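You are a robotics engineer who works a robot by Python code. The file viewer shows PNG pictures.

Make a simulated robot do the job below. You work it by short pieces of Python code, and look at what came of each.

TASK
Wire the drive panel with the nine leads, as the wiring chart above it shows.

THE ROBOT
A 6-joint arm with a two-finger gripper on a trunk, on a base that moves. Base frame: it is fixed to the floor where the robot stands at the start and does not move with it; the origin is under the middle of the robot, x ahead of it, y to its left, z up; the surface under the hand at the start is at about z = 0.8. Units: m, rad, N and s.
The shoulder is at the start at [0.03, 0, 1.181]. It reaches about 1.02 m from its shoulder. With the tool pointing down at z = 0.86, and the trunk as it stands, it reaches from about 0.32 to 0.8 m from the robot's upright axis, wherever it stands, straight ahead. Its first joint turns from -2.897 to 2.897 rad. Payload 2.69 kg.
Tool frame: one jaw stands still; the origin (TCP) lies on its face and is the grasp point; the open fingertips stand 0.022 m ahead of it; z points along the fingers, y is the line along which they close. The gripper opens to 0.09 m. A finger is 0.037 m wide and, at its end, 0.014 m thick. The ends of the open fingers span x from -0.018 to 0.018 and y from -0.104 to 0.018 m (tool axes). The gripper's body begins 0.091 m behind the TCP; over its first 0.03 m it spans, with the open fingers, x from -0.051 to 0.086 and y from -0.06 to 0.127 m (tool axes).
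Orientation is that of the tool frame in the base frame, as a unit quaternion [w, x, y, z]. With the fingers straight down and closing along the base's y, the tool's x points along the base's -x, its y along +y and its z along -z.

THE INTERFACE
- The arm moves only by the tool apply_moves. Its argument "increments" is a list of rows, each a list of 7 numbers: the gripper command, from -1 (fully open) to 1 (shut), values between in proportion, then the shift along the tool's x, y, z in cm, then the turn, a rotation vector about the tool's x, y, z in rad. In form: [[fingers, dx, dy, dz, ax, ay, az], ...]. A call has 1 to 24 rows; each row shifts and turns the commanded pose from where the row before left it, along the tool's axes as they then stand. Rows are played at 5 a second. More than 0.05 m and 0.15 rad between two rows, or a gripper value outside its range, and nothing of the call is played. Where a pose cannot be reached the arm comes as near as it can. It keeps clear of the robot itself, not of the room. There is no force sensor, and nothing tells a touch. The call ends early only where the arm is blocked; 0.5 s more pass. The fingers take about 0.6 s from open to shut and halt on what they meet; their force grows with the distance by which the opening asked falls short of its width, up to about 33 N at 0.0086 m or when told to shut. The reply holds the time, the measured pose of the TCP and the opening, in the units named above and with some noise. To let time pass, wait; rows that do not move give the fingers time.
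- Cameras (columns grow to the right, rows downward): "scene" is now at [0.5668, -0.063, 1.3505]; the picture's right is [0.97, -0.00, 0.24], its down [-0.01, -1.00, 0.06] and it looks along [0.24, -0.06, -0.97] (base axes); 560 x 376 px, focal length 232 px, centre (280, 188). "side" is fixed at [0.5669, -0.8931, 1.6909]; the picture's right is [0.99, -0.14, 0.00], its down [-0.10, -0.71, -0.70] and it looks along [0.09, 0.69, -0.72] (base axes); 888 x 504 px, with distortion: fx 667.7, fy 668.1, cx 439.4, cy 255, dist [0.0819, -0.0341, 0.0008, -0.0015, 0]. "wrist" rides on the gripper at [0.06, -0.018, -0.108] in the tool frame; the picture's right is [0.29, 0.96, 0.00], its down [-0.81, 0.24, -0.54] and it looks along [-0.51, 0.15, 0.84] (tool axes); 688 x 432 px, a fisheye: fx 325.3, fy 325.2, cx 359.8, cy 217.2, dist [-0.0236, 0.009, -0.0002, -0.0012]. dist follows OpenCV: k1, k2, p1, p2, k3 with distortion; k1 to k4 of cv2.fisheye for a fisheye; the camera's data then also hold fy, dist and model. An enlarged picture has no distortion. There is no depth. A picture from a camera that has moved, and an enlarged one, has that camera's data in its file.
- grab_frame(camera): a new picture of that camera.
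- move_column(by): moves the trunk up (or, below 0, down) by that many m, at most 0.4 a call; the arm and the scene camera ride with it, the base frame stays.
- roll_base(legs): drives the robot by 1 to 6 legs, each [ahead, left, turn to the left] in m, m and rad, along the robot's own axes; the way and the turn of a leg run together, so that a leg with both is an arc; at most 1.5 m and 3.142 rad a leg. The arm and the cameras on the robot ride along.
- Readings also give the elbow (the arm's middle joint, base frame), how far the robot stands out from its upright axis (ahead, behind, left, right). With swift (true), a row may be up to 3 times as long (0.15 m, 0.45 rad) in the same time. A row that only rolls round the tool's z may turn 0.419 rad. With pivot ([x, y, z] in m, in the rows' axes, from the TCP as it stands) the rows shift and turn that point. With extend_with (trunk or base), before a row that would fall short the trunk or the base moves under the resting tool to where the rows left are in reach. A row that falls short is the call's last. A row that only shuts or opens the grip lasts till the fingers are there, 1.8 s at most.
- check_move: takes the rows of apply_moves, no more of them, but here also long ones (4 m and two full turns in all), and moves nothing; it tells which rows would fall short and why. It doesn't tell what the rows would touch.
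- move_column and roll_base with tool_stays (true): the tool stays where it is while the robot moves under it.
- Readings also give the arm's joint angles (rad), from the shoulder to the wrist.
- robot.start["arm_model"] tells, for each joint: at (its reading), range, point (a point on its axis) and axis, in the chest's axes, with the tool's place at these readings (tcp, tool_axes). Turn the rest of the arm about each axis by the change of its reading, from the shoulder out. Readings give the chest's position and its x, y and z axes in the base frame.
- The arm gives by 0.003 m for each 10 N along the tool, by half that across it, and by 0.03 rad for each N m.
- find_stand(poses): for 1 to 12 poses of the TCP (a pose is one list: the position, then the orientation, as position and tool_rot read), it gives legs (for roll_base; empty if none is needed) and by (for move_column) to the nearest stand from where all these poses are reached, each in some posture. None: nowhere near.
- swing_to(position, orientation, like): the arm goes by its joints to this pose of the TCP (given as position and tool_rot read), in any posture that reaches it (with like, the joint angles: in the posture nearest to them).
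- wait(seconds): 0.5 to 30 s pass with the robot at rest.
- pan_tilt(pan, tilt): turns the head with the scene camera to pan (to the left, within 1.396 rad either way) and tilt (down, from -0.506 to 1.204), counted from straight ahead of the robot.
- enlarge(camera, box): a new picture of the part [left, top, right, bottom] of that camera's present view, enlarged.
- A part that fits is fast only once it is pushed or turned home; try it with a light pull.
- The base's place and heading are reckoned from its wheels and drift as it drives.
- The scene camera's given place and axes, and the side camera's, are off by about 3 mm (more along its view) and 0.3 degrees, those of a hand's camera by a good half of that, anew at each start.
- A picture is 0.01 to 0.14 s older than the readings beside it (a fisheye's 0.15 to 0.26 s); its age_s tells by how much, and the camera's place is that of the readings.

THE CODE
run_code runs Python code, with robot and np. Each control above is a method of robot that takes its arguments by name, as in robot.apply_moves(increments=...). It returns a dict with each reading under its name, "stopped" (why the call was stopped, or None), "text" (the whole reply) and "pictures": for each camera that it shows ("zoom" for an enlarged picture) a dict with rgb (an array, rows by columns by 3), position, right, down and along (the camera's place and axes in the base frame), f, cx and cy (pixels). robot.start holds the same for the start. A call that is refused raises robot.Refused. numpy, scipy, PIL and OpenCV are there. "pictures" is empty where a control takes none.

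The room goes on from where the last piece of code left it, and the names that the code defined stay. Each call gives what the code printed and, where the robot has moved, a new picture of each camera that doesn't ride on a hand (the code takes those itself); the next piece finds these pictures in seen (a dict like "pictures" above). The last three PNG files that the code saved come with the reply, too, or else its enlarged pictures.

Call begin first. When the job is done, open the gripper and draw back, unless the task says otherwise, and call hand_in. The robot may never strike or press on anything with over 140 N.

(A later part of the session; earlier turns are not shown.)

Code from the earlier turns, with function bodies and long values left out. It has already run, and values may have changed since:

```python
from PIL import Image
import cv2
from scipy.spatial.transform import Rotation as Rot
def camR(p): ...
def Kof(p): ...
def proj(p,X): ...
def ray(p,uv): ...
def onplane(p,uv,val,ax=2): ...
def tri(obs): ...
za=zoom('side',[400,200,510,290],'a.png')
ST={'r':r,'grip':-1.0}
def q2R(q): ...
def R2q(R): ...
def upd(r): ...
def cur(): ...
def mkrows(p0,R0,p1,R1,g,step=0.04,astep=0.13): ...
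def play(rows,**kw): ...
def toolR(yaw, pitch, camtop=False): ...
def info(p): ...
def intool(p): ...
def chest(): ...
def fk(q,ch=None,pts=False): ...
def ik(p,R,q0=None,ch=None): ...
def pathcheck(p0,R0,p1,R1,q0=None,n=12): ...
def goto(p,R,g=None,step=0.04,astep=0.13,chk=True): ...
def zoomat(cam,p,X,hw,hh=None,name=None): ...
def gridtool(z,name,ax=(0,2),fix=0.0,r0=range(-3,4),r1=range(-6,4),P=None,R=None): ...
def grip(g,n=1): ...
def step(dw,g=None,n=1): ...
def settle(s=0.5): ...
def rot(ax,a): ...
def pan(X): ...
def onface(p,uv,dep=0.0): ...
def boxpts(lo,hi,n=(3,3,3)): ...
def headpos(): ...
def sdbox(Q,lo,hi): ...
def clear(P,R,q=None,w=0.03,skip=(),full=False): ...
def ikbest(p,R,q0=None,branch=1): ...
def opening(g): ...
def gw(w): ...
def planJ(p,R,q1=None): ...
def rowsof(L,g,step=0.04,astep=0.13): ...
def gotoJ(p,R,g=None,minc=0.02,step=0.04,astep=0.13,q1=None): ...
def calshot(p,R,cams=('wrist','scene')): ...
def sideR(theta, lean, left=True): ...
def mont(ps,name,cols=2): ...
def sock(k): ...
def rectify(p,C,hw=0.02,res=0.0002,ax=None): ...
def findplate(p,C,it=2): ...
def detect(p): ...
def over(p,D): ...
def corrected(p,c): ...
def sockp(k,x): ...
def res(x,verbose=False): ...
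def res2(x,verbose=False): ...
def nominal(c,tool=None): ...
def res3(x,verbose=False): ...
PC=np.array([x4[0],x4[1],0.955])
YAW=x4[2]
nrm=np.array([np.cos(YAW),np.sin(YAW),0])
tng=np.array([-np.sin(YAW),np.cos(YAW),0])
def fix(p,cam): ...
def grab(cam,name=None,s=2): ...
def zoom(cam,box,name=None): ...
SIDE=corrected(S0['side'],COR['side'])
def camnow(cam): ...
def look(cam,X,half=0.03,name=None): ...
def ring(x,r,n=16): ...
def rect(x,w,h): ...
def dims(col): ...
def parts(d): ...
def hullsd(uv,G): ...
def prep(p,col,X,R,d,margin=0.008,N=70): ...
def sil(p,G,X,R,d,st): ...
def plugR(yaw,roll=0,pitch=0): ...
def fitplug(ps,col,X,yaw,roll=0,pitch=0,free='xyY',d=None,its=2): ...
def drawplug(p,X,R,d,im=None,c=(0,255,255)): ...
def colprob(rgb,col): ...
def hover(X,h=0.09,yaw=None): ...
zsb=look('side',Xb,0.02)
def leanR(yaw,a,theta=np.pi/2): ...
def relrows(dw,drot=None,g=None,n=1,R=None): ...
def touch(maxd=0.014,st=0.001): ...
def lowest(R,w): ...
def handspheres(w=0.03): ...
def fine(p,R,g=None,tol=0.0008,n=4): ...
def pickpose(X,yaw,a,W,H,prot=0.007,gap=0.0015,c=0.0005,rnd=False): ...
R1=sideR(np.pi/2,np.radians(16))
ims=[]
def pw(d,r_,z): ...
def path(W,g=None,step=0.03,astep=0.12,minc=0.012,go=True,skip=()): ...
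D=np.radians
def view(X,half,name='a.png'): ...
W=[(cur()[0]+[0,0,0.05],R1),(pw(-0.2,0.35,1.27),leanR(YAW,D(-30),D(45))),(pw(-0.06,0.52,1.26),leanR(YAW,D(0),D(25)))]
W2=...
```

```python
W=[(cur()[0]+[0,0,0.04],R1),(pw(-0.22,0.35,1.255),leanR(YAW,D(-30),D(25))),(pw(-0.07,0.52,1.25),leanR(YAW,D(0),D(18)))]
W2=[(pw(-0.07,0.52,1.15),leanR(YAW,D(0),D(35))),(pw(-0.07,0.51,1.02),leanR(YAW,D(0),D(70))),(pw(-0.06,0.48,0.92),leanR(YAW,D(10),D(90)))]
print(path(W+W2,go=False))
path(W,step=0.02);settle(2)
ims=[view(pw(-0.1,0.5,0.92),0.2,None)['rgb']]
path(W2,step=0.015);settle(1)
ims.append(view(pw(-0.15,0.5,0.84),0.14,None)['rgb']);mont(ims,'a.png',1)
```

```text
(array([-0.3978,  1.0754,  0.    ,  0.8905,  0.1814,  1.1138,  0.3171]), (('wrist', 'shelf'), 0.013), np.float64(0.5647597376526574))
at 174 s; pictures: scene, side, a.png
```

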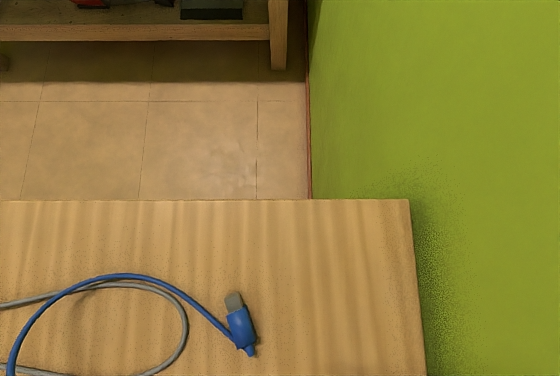

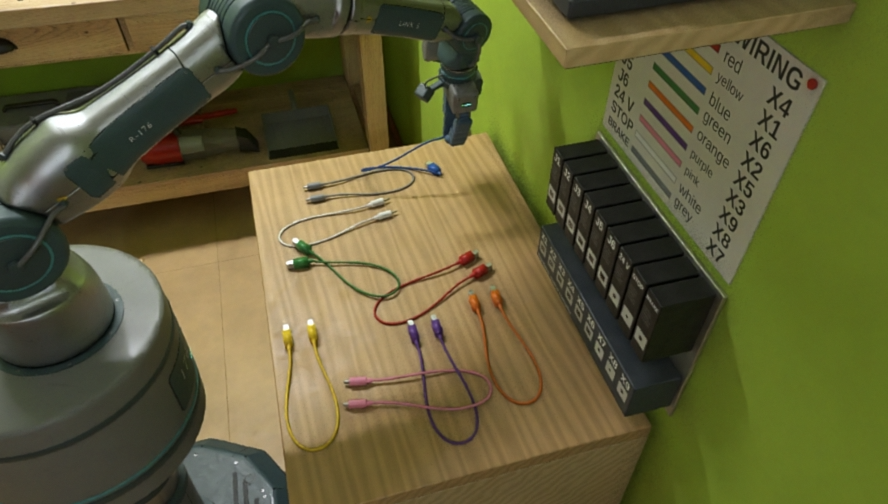

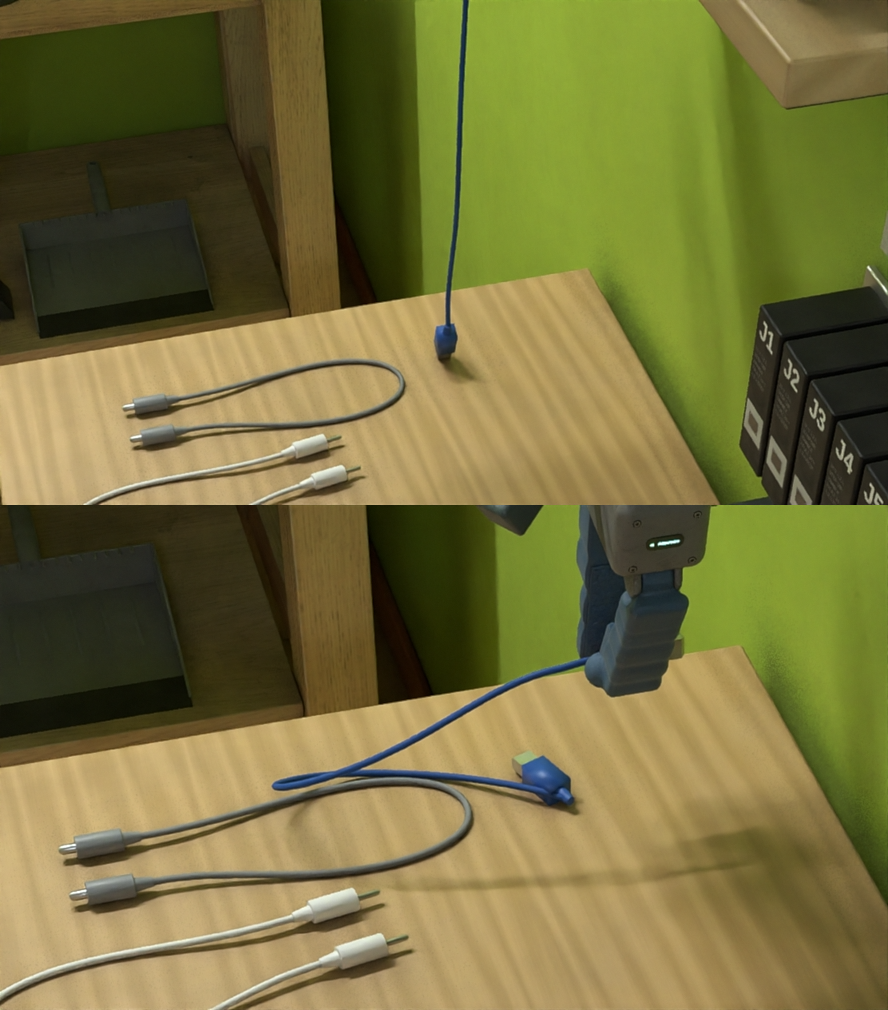

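```python
Xf=onplane(SIDE,(435,170),0.807)
a_=look('scene',Xf,0.035);b_=look('side',Xf,0.02)
mont([a_['rgb'],b_['rgb'][60:436,160:720]],'a.png');print(pan(Xf))
```

```text
[[-0.0893  0.5002  0.807 ]]
at 174 s; pictures: a.png
```

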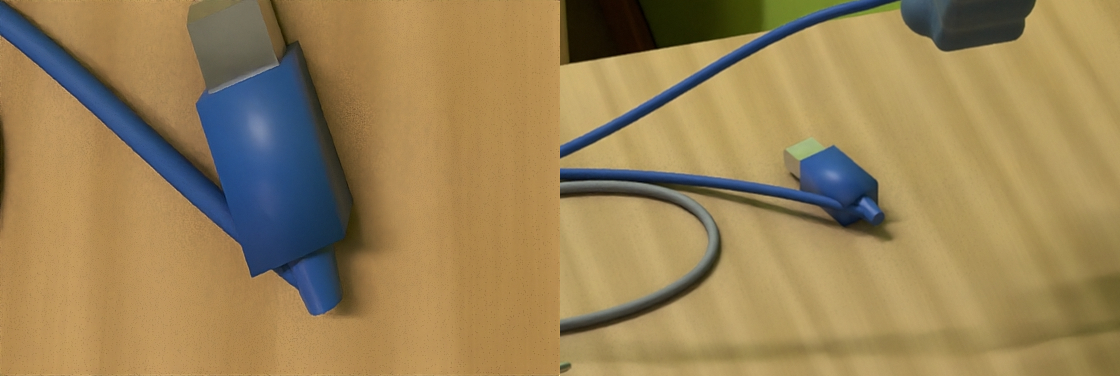

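```python
W=[W2[1],W2[0],(pw(-0.07,0.52,1.25),leanR(YAW,D(0),D(18)))]
path(W,step=0.02);settle(2)
ims=[view(pw(-0.08,0.51,0.84),0.06,None)['rgb'][:,150:750]]
W3=[(pw(-0.02,0.53,1.25),leanR(YAW,0,D(15))),(pw(-0.02,0.53,1.225),leanR(YAW,0,D(15))),(pw(-0.12,0.48,1.18),leanR(YAW,0,D(25))),(pw(-0.16,0.46,1.10),leanR(YAW,0,D(45)))]
print(path(W3,go=False))
path(W3,step=0.01);settle(1)
ims.append(view(pw(-0.08,0.51,0.84),0.09,None)['rgb'][:,150:750]);mont(ims,'a.png',2)
```

```text
(array([-0.6354,  0.3843,  0.    ,  1.8424, -1.0999,  0.4844,  1.5262]), (('fixed', 'table'), 0.2717), np.float64(0.4843714209364395))
at 188 s; pictures: scene, side, a.png
```

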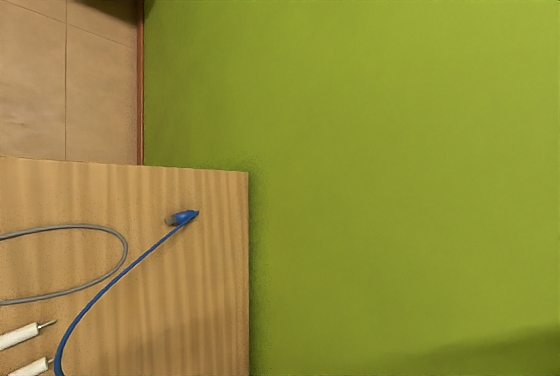

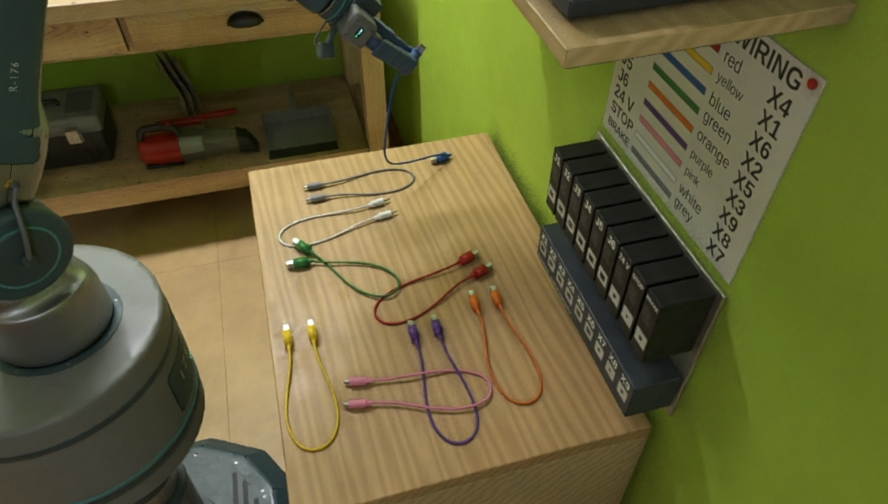

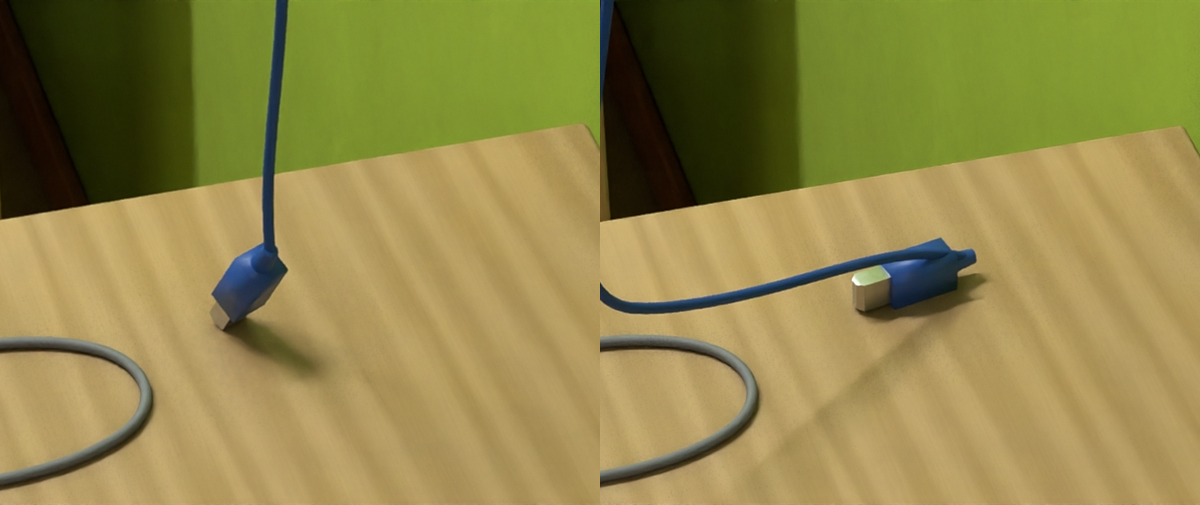

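```python
W=[(pw(-0.10,0.51,1.20),leanR(YAW,0,D(20))),(pw(-0.04,0.53,1.26),leanR(YAW,0,D(12))),(pw(-0.01,0.53,1.29),leanR(YAW,0,D(10)))]
print(path(W,go=False));path(W,step=0.015);settle(4)
ims=[view(pw(-0.02,0.53,0.85),0.06,None)['rgb'][:,150:750]]
W3=[(pw(-0.02,0.525,1.255),leanR(YAW,0,D(12))),(pw(-0.07,0.51,1.235),leanR(YAW,0,D(15))),(pw(-0.14,0.49,1.18),leanR(YAW,0,D(25))),(pw(-0.16,0.47,1.10),leanR(YAW,0,D(45)))]
path(W3,step=0.008);settle(1)
ims.append(view(pw(-0.08,0.51,0.84),0.09,None)['rgb'][:,150:750]);mont(ims,'a.png',2)
```

```text
(array([-0.6471,  0.5751,  0.    ,  1.3469, -1.7526,  0.642 ,  1.9278]), (('wrist', 'shelf'), 0.0367), np.float64(0.5138105198627735))
at 206 s; pictures: scene, side, a.png
```

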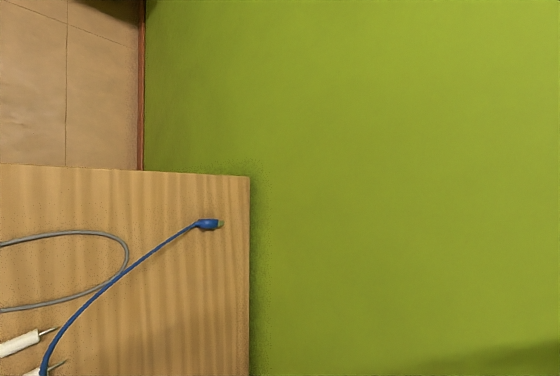

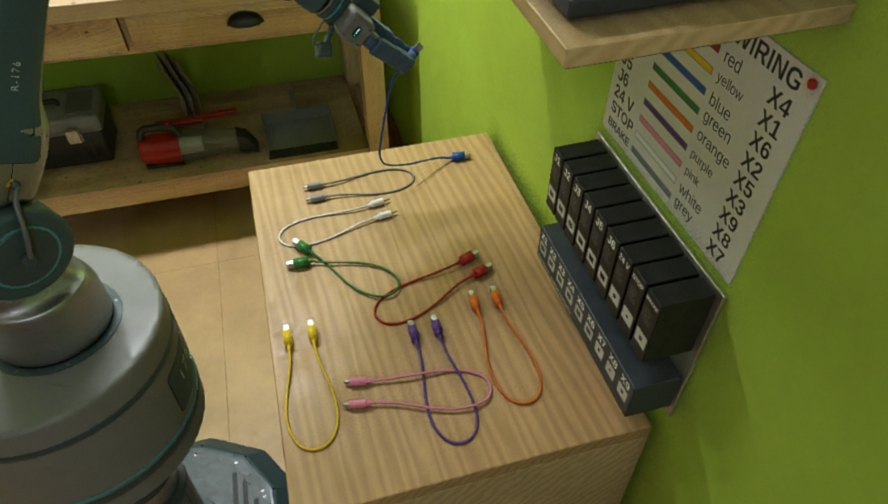

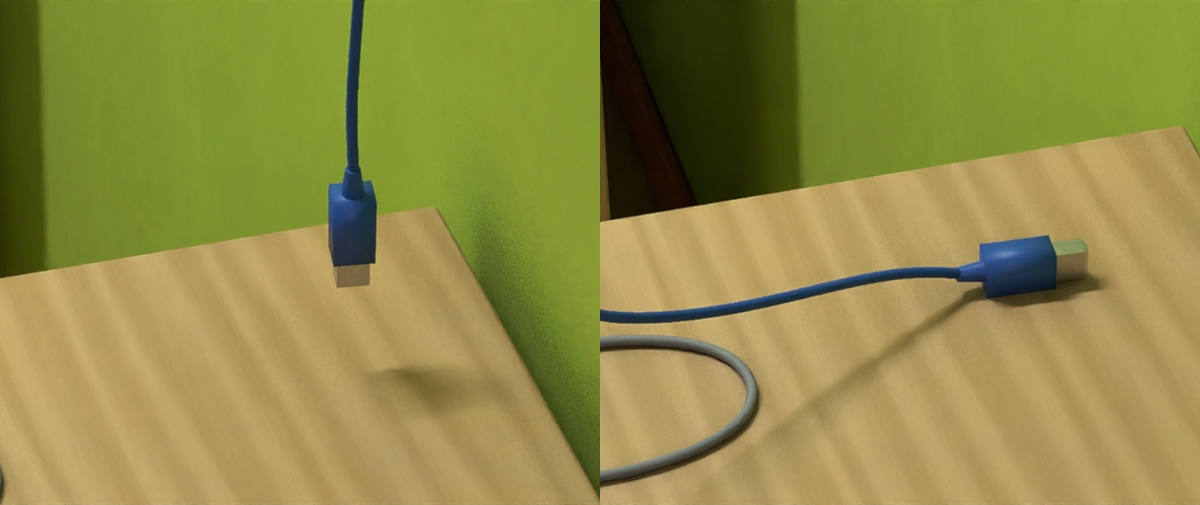

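```python
def place(Xt,yaw,a=D(16),z=0.822,w=0.019,pre=()):
    R=leanR(yaw,a);P=np.array([Xt[0],Xt[1],z])+R[:,0]*0.025
    path(list(pre)+[(P+[0,0,0.07],R),(P+[0,0,0.012],R)],step=0.02,minc=0.005);settle()
    fine(P,R,n=2);grip(gw(w),2);step(-R[:,2]*0.012+R[:,1]*0.0015);step(-R[:,2]*0.03,n=2);step([0,0,0.05],n=2)
place(pw(-0.03,0.485,0),YAW,pre=[(pw(-0.11,0.48,0.98),leanR(YAW,D(8),D(78)))])
ST['r']['position']
```

```text
at 215 s; pictures: scene, side
```

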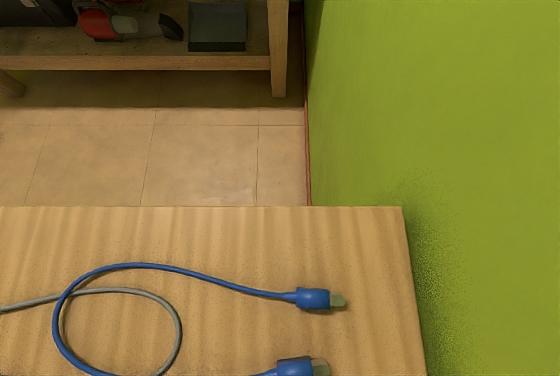

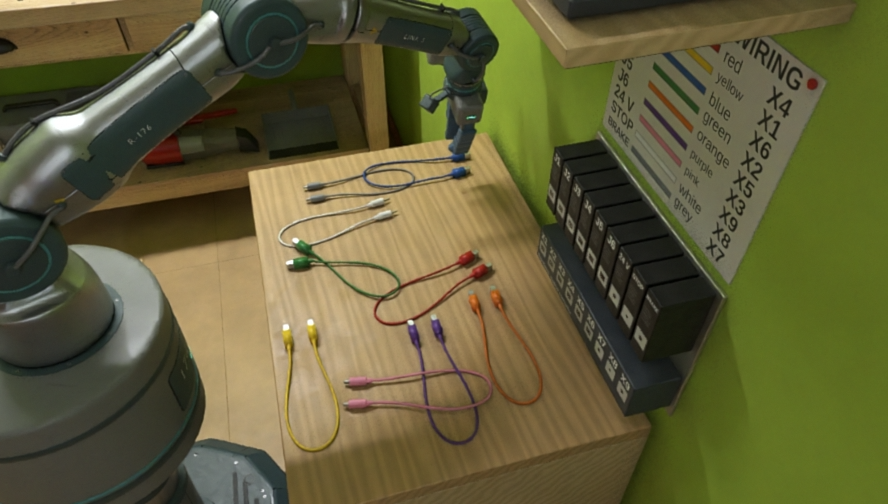

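```python
def rnd(u): return {k:round(float(x),4) for k,x in u.items() if k in 'xyzYrp' or k=='rms'}
def locate(col,X,yaw,roll=0,hyaw=None,h=0.09,free='xyY',move=True,name=None):
    d=dims(col);zc=0.8+(d['W']/2 if ('H' not in d or abs(np.sin(roll))>0.7) else d['H']/2)
    X=np.array([X[0],X[1],zc])
    if move: hover(X,h,hyaw)
    p=look('scene',X-0.01*np.array([np.cos(yaw),np.sin(yaw),0]),0.035)
    X1,R,d,u=fitplug([p],col,X,yaw,roll,free=free,its=3)
    im=drawplug(p,X1,R,d);print(col,rnd(u),pan(X1)[0])
    if name: Image.fromarray(im).save(name)
    return dict(X=X1,yaw=u['Y'],roll=u['r'],col=col,im=im,p=p)
def pick(L,a=D(16),prot=0.008,slack=0.005,pre=(),lift=0.03,gap=0.002,minc=0.01):
    d=dims(L['col']);rn='H' not in d;flat=abs(np.sin(L['roll']))>0.7
    W_,H_=(d['W'],d['W']) if rn else ((d['H'],d['W']) if flat else (d['W'],d['H']))
    P,R=pickpose(L['X'],L['yaw'],a,W_,H_,prot,gap,0.0003,rn);w=W_+slack
    lo,nm=lowest(R,w);dz=max(0,0.8003-(P[2]+lo));P=P-R[:,2]*dz/np.cos(a)
    q=ikbest(P,R)
    if q is None: raise Exception('no IK')
    c=clear(P,R,q,w,skip=('fixed','tip','heel','mov'));
    if c[1]<minc-0.008: raise Exception(f'clear {c}')
    for W in pre: gotoJ(*W)
    gotoJ(P-R[:,2]*0.02+[0,0,0.05],R,gw(w),minc=minc);fine(P-R[:,2]*0.018,R,n=3)
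    step(R[:,2]*0.018,n=2);settle();e=cur()[0]-P
    if e[2]>0.003: step(-R[:,2]*0.03,n=2);raise Exception(f'blocked {e}')
    if e[2]>0.0007: step([0,0,-min(e[2],0.002)]);settle();e=cur()[0]-P
    grip(gw(W_-0.001),1);r=grip(1,2)
    ST['hold']=dict(col=L['col'],X=R.T@(L['X']-P),R=R.T@plugR(L['yaw'],L['roll']))
    step([0,0,lift],n=2);settle();print('pick err',e,'dz',round(dz,4),'opening',r['opening'],ST['r']['opening'],c)
def held():
    P,R=cur();h=ST['hold'];return P+R@h['X'],R@h['R']
def wlook(half=0.03,draw=True):
    X,R=held();p=look('wrist',X-0.008*R[:,0],half)
    return p,(drawplug(p,X,R,dims(ST['hold']['col'])) if draw else p['rgb'])
def sq(im,n=376):
    return cv2.resize(im,(int(im.shape[1]*n/im.shape[0]),n),interpolation=cv2.INTER_AREA)
def strip(ims,name='a.png',n=376): Image.fromarray(np.hstack([sq(i,n) for i in ims])).save(name)
gotoJ(pw(-0.2,0.25,0.98),toolR(YAW,np.pi/2),0.5)
Lo=locate('orange',onplane(SIDE,(473,297),0.8075),YAW+np.pi/2)
pick(Lo)
strip([Lo['im'],wlook()[1]])
```

```text
orange {'x': 0.7266, 'y': -0.1504, 'z': 0.8075, 'Y': 1.7046, 'r': 0.0, 'p': 0.0, 'rms': 0.1222} [-0.1212  0.1429  0.8075]
Traceback (most recent call last):
  File "code45", line 39, in <module>
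    pick(Lo)
    ~~~~^^^^
  File "code45", line 20, in pick
    if c[1]<minc-0.008: raise Exception(f'clear {c}')
                        ^^^^^^^^^^^^^^^^^^^^^^^^^^^^^
Exception: clear (('wrist', 'mods'), -0.0025)
at 221 s; pictures: scene, side, 319_zoom.png
```

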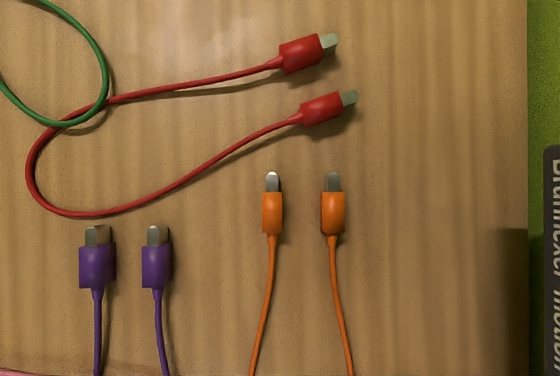

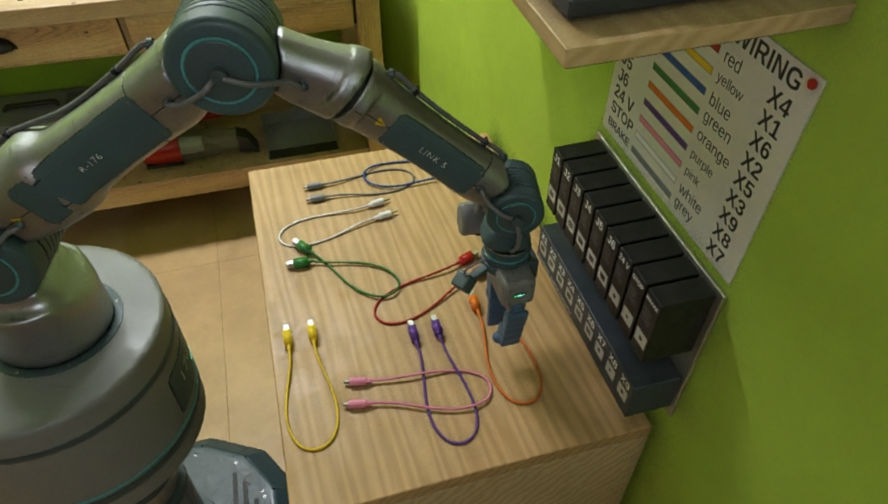

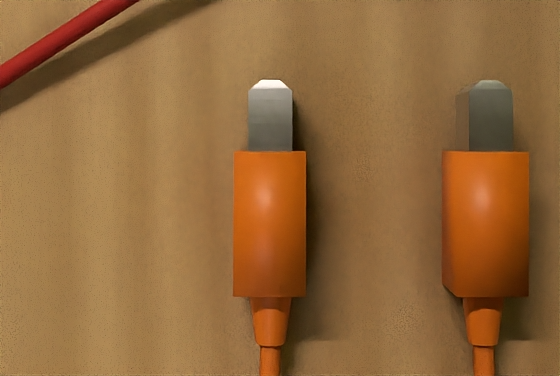

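```python
pick(Lo,a=D(11),minc=0.008)
strip([Lo['im'],wlook()[1]])
```

```text
pick err [-0.0003  0.0001  0.0008] dz 0 opening 0.0123 0.0118 (('wrist', 'mods'), 0.0182)
at 234 s; pictures: scene, side, a.png
```

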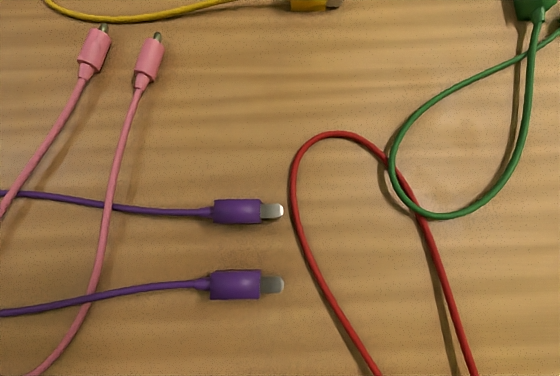

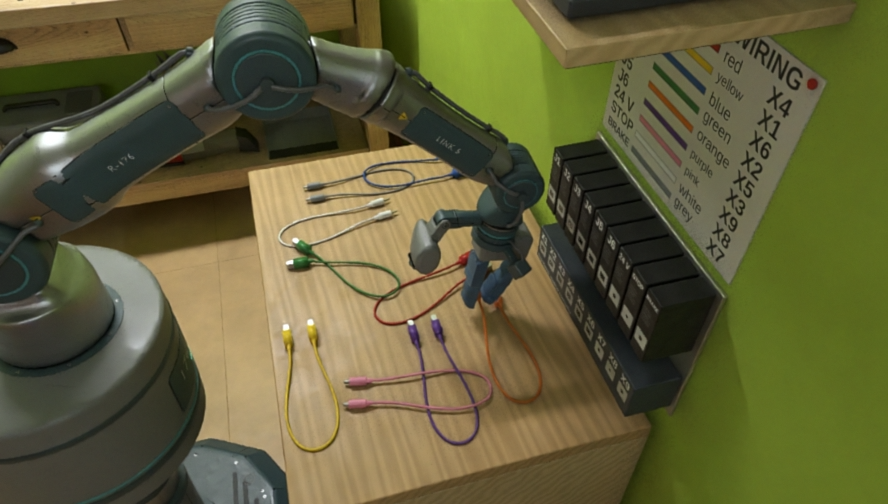

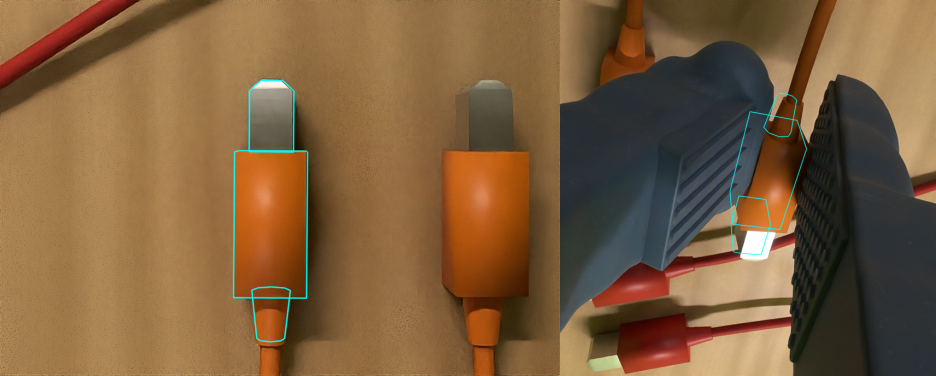

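```python
T_=YAW+np.pi/2
W=[(pw(-0.15,0.11,0.95),leanR(T_,0,D(85))),(pw(-0.15,0.10,1.12),leanR(T_,0,D(45))),(pw(-0.13,0.11,1.24),leanR(T_,0,D(10))),(pw(-0.13,0.12,1.295),leanR(T_,0,D(0)))]
W2=[(pw(-0.04,0.355,1.295),leanR(T_-0.3,0,D(0)))]
W3=[(pw(-0.04,0.355,1.255),leanR(T_-0.3,0,D(5))),(pw(-0.09,0.36,1.235),leanR(T_-0.3,0,D(12))),(pw(-0.16,0.37,1.18),leanR(T_-0.3,0,D(30))),(pw(-0.18,0.385,1.10),leanR(T_-0.6,0,D(60))),(pw(-0.13,0.40,0.98),leanR(YAW+0.2,D(5),D(85)))]
print(path(W+W2+W3,go=False))
path(W,step=0.02);settle(1);path(W2,step=0.015);settle(4)
ims=[view(pw(-0.04,0.355,0.85),0.08,None)['rgb']]
path(W3,step=0.01);settle(1)
ims.append(view(pw(-0.12,0.38,0.82),0.09,None)['rgb']);strip(ims)
```

```text
(array([-0.3588,  0.7127,  0.    ,  1.4261,  0.0927,  0.9035,  0.1033]), (('wrist', 'brk'), 0.0256), np.float64(0.6632648033415235))
at 262 s; pictures: scene, side, a.png
```

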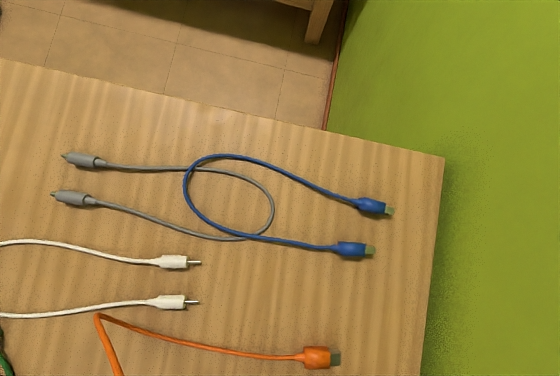

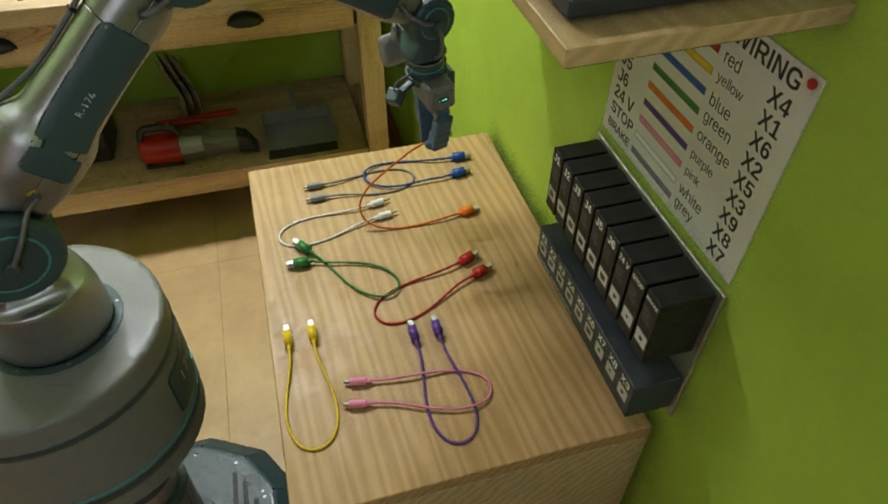

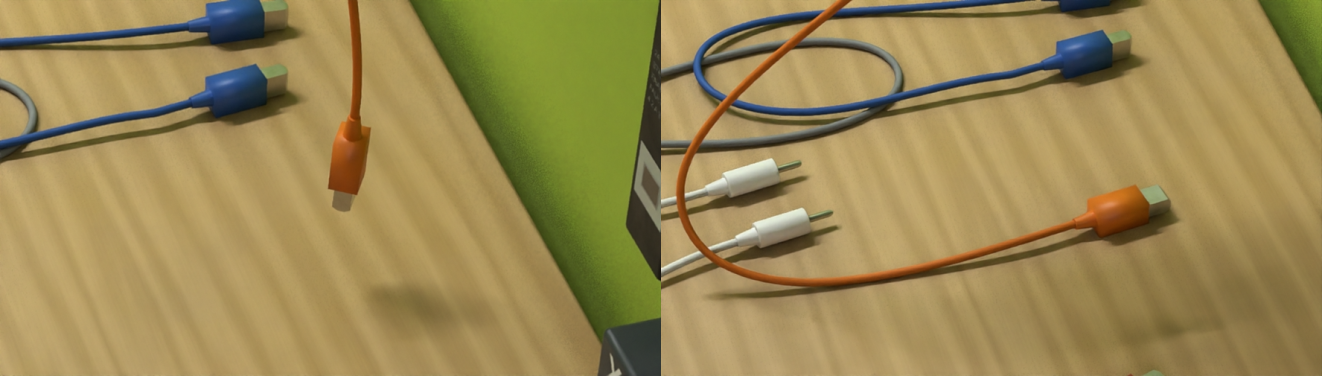

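```python
place(pw(-0.03,0.41,0),YAW,a=D(11))
Lr=locate('red',onplane(SIDE,(472,255),0.8075),0.55)
pick(Lr,a=D(12),minc=0.008)
strip([Lr['im'],wlook()[1]])
```

```text
STOPPED stopped in row 1: the arm was blocked; the commanded pose is now the measured one
Traceback (most recent call last):
  File "code48", line 2, in <module>
    Lr=locate('red',onplane(SIDE,(472,255),0.8075),0.55)
  File "code45", line 6, in locate
    if move: hover(X,h,hyaw)
             ~~~~~^^^^^^^^^^
  File "code31", line 6, in hover
    gotoJ(P,R);settle()
    ~~~~~^^^^^
  File "code21", line 79, in gotoJ
    if c[1]<min(minc,cs[0][1]-0.002): raise Exception(f'clearance {c}')
                                      ^^^^^^^^^^^^^^^^^^^^^^^^^^^^^^^^^
Exception: clearance (('wrist', 'mods'), 0.0174)
at 275 s; pictures: scene, side
```

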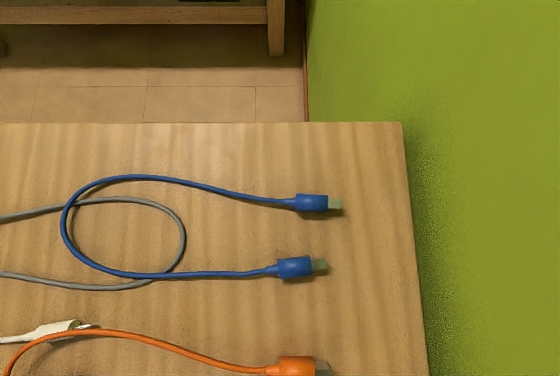

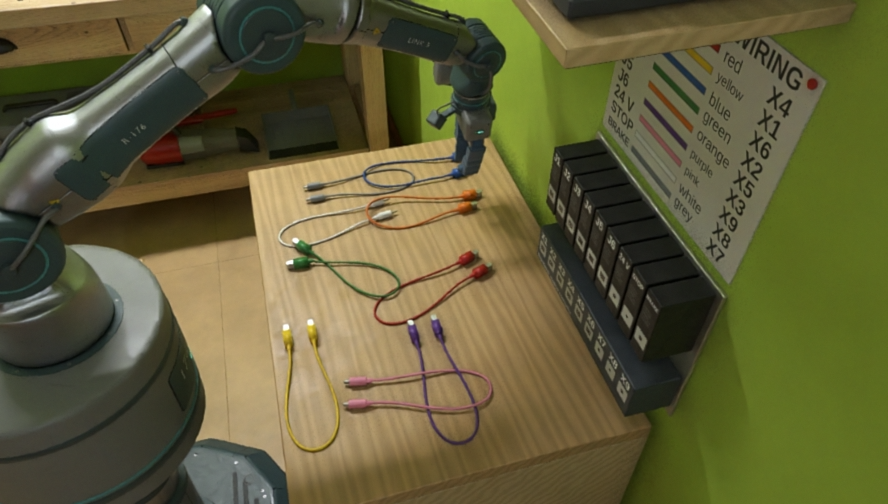

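```python
def place(Xt,yaw,a=D(16),z=0.8235,w=0.019,pre=()):
    R=leanR(yaw,a);P=np.array([Xt[0],Xt[1],z])+R[:,0]*0.025
    path(list(pre)+[(P+[0,0,0.07],R),(P+[0,0,0.010],R)],step=0.02,minc=0.005);settle()
    step(P-cur()[0]);settle();print('place err',cur()[0]-P)
    grip(gw(w),2);step(-R[:,2]*0.012+R[:,1]*0.0015);step(-R[:,2]*0.03,n=2);step([0,0,0.05],n=2)
Lr=locate('red',onplane(SIDE,(472,255),0.8075),0.55,hyaw=YAW-np.pi/2)
pick(Lr,a=D(12),minc=0.008)
strip([Lr['im'],wlook()[1]])
```

```text
red {'x': 0.7441, 'y': -0.0508, 'z': 0.8075, 'Y': 0.4722, 'r': 0.0, 'p': 0.0, 'rms': 0.0868} [-0.09    0.239   0.8075]
pick err [-0.0004  0.0004  0.0005] dz 0 opening 0.0124 0.0124 (('wrist', 'mods'), 0.0395)
at 291 s; pictures: scene, side, a.png
```

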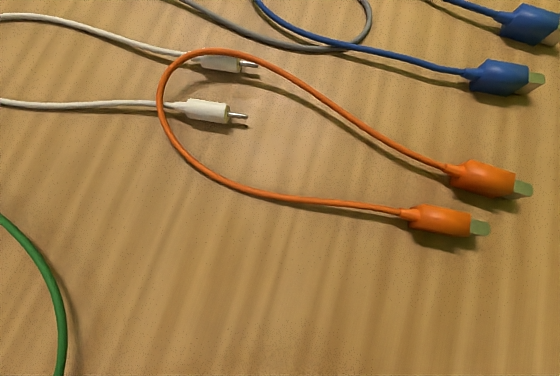

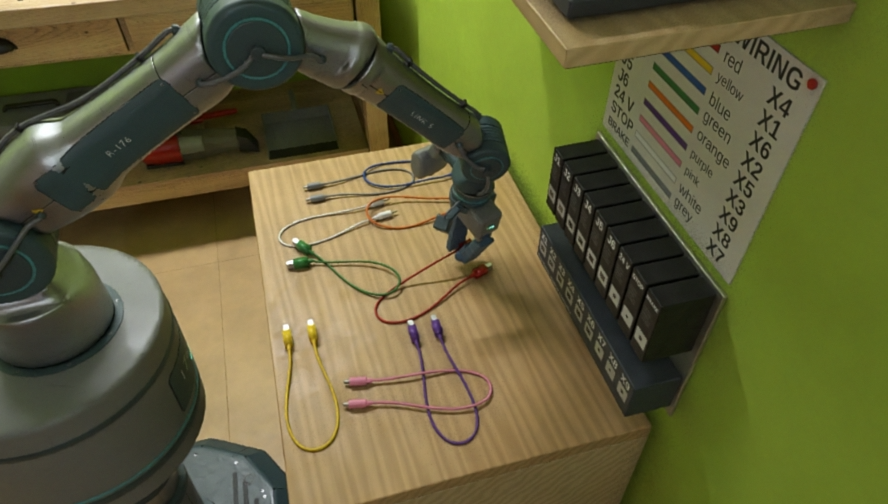

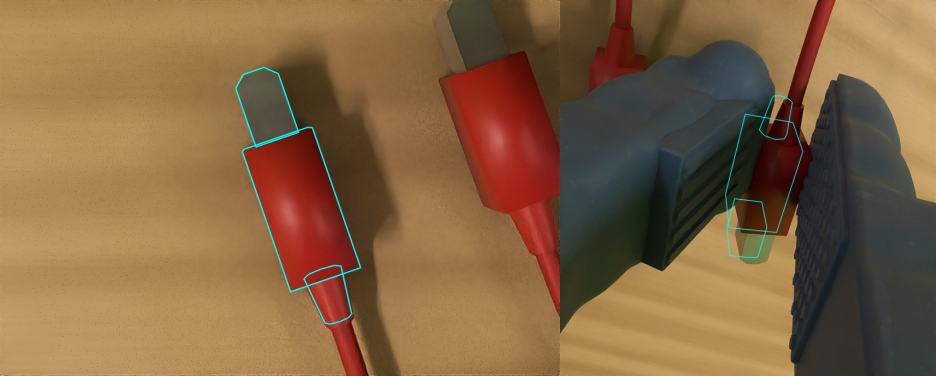

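```python
W=[(pw(-0.14,0.23,0.95),leanR(0.6,0,D(85))),(pw(-0.15,0.22,1.10),leanR(T_-0.5,0,D(50))),(pw(-0.14,0.21,1.24),leanR(T_-0.3,0,D(10))),(pw(-0.13,0.21,1.295),leanR(T_-0.3,0,D(0)))]
W2=[(pw(-0.035,0.255,1.295),leanR(T_-0.3,0,D(0)))]
W3=[(pw(-0.035,0.255,1.255),leanR(T_-0.3,0,D(5))),(pw(-0.085,0.258,1.235),leanR(T_-0.3,0,D(12))),(pw(-0.16,0.265,1.18),leanR(T_-0.3,0,D(30))),(pw(-0.18,0.28,1.10),leanR(T_-0.6,0,D(60))),(pw(-0.13,0.295,0.98),leanR(YAW+0.2,D(5),D(85)))]
print(path(W+W2+W3,go=False))
path(W,step=0.015);settle(1);path(W2,step=0.015);settle(4)
ims=[view(pw(-0.12,0.26,0.85),0.13,None)['rgb']]
path(W3,step=0.01);settle(1)
ims.append(view(pw(-0.15,0.28,0.82),0.11,None)['rgb']);strip(ims)
```

```text
(array([-0.1964,  0.6523,  0.    ,  1.541 ,  0.1166,  0.8634, -0.0774]), (('fore', 'shelf'), 0.0315), np.float64(0.6871403134335512))
at 319 s; pictures: scene, side, a.png
```

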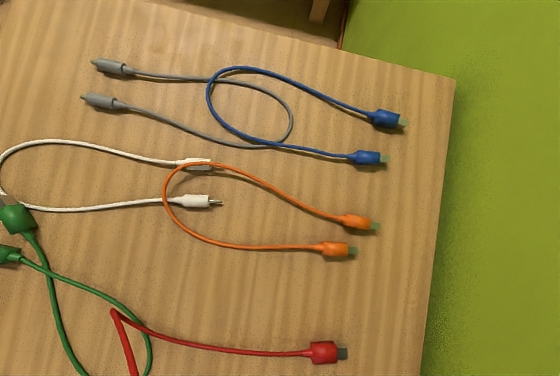

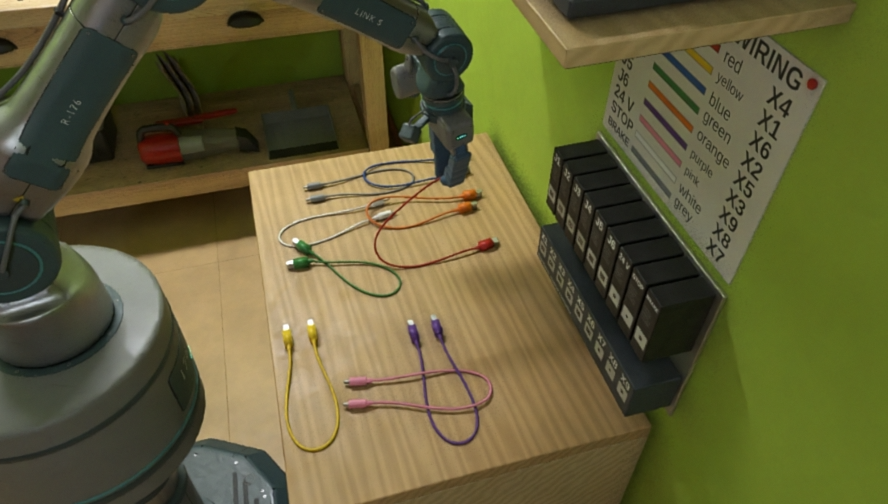

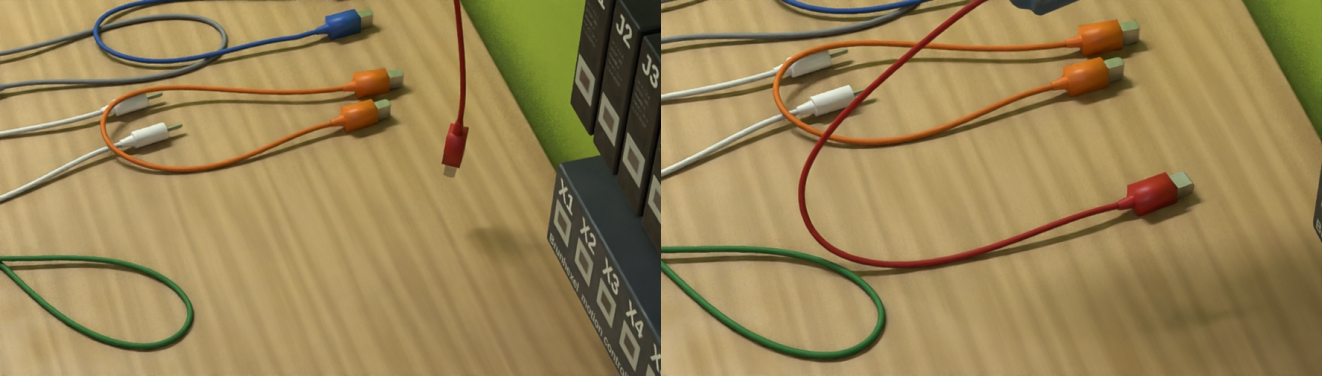

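```python
place(pw(-0.03,0.305,0),YAW,a=D(12))
Xc=np.array([0.321,0.267,0.8])
gotoJ(pw(-0.25,0.4,0.98),toolR(YAW,np.pi/2));hover(Xc+0.015*nrm-0.015*tng,0.08)
pc_=look('scene',Xc+0.015*nrm-0.015*tng,0.035)
im,ok,g=rectify(pc_,Xc,0.03,0.0001,(nrm,-tng))
im=im.copy()
for k in range(0,601,50): im[k,:12]=(255,0,0);im[:12,k]=(255,0,0)
im[300,::4]=(0,255,255);im[::4,300]=(0,255,255)
strip([pc_['rgb'],im],n=601)
```

```text
place err [-0.0005  0.0004  0.0007]
at 330 s; pictures: scene, side, a.png
```

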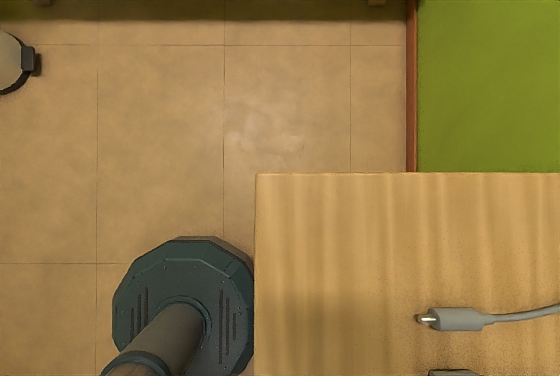

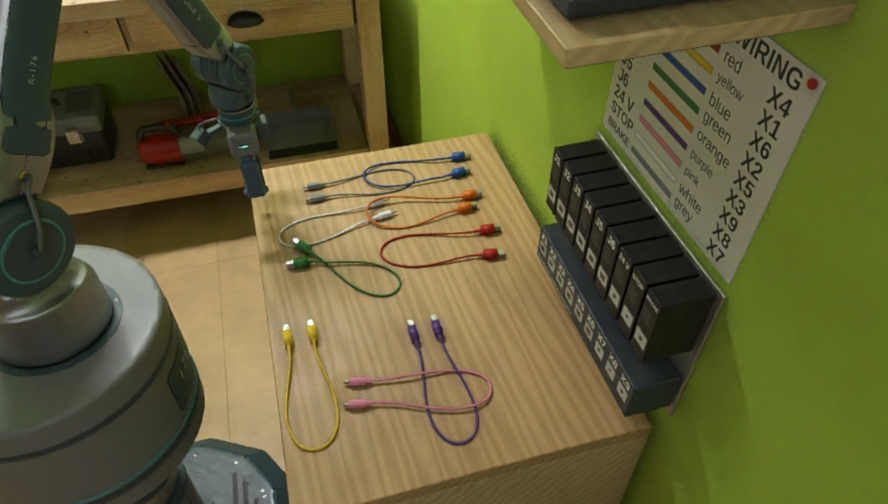

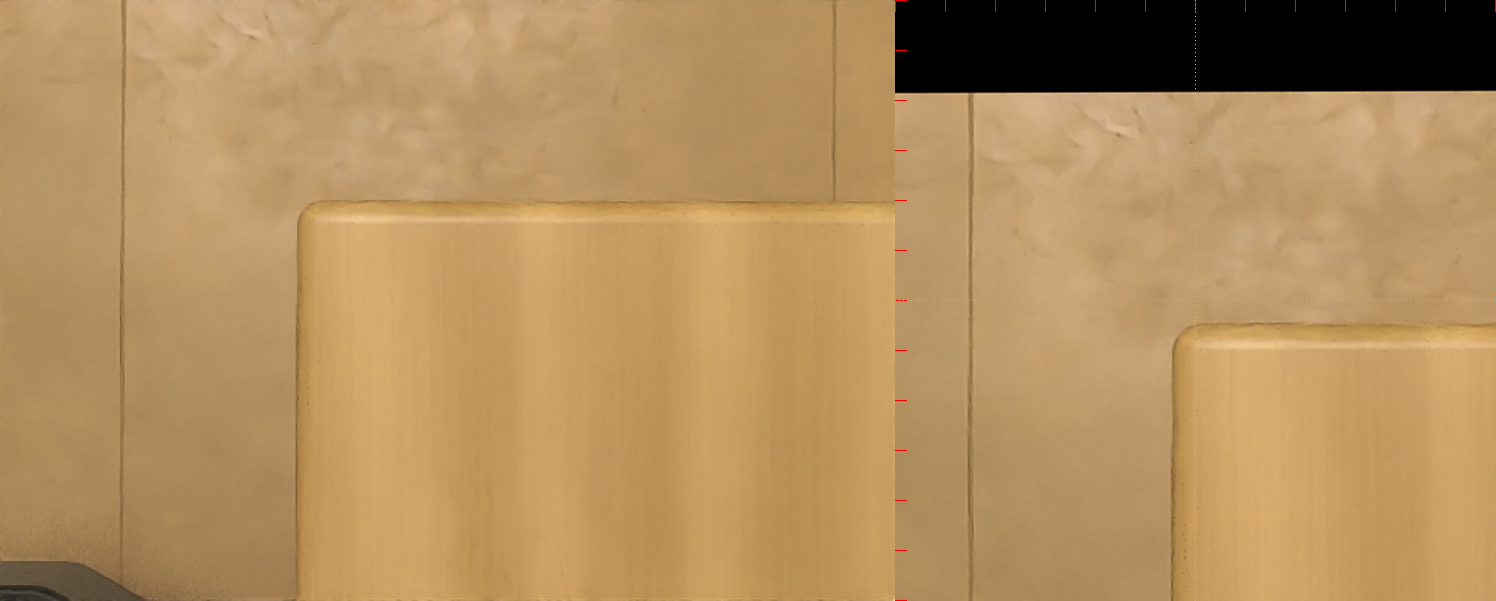

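```python
CORNER=Xc-0.0025*nrm-0.0022*tng;cd,cr,_=pan(CORNER)[0];print(cd,cr)
gotoJ(pw(-0.33,0.3,0.98),toolR(YAW,np.pi/2))
Ly=locate('yellow',onplane(SIDE,(311,326),0.8075),T_)
pick(Ly)
strip([Ly['im'],wlook()[1]])
W=[(pw(-0.39,0.15,0.95),leanR(T_,D(10),D(85))),(pw(-0.39,0.15,1.12),leanR(T_-0.3,0,D(65))),(pw(-0.38,0.17,1.28),leanR(T_-0.4,0,D(50))),
(pw(-0.45,0.45,1.28),leanR(YAW+0.5,0,D(55))),(pw(-0.53,0.60,1.27),leanR(YAW,0,D(60))),(pw(-0.53,0.61,0.92),leanR(YAW,0,D(68)))]
print(path(W,go=False))
```

```text
-0.46737899572442615 0.6104079868463607
yellow {'x': 0.4507, 'y': -0.1781, 'z': 0.8075, 'Y': 1.7118, 'r': 0.0, 'p': 0.0, 'rms': 0.1761} [-0.3984  0.1538  0.8075]
pick err [-0.0009 -0.0006  0.0004] dz 0 opening 0.0125 0.0125 (('body', 'table'), 0.0924)
(array([-1.3163,  0.5208,  0.    ,  2.0564, -0.7182,  0.5821,  1.922 ]), (('fixed', 'table'), 0.0544), np.float64(0.5821234812033274))
at 344 s; pictures: scene, side, a.png
```

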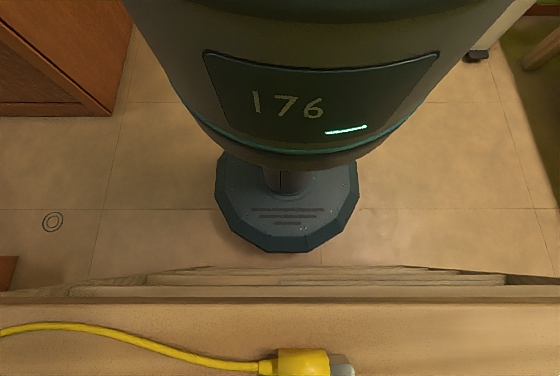

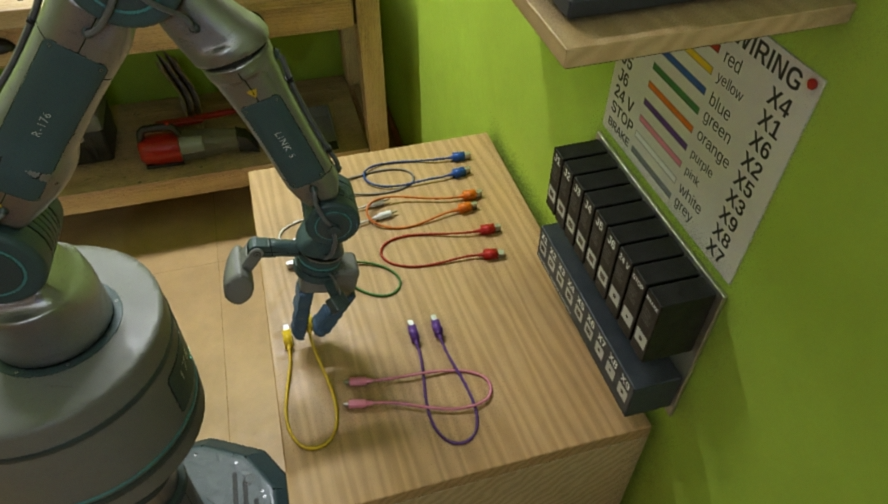

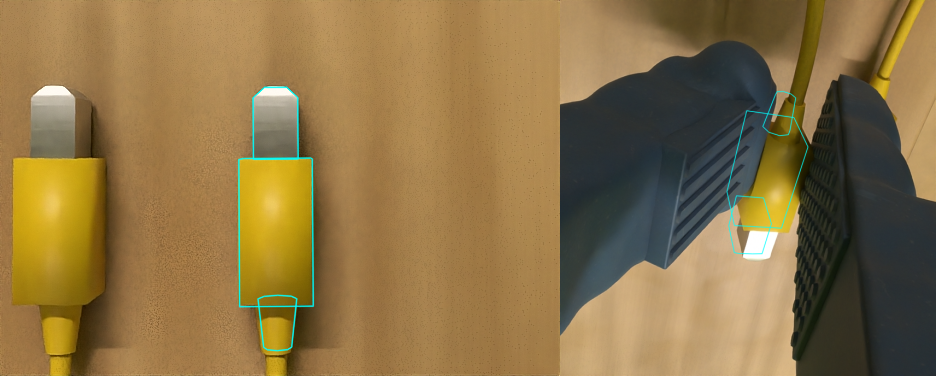

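```python
path(W[:3],step=0.02);settle(1);path(W[3:5],step=0.02);settle(3)
path([(pw(-0.54,0.56,0.86),leanR(YAW,0,D(60)))],step=0.02);settle(2)
a_=grab('wrist');b_=look('side',held()[0],0.04)
strip([a_['rgb'],b_['rgb']],n=432)
```

```text
at 368 s; pictures: scene, side, a.png
```

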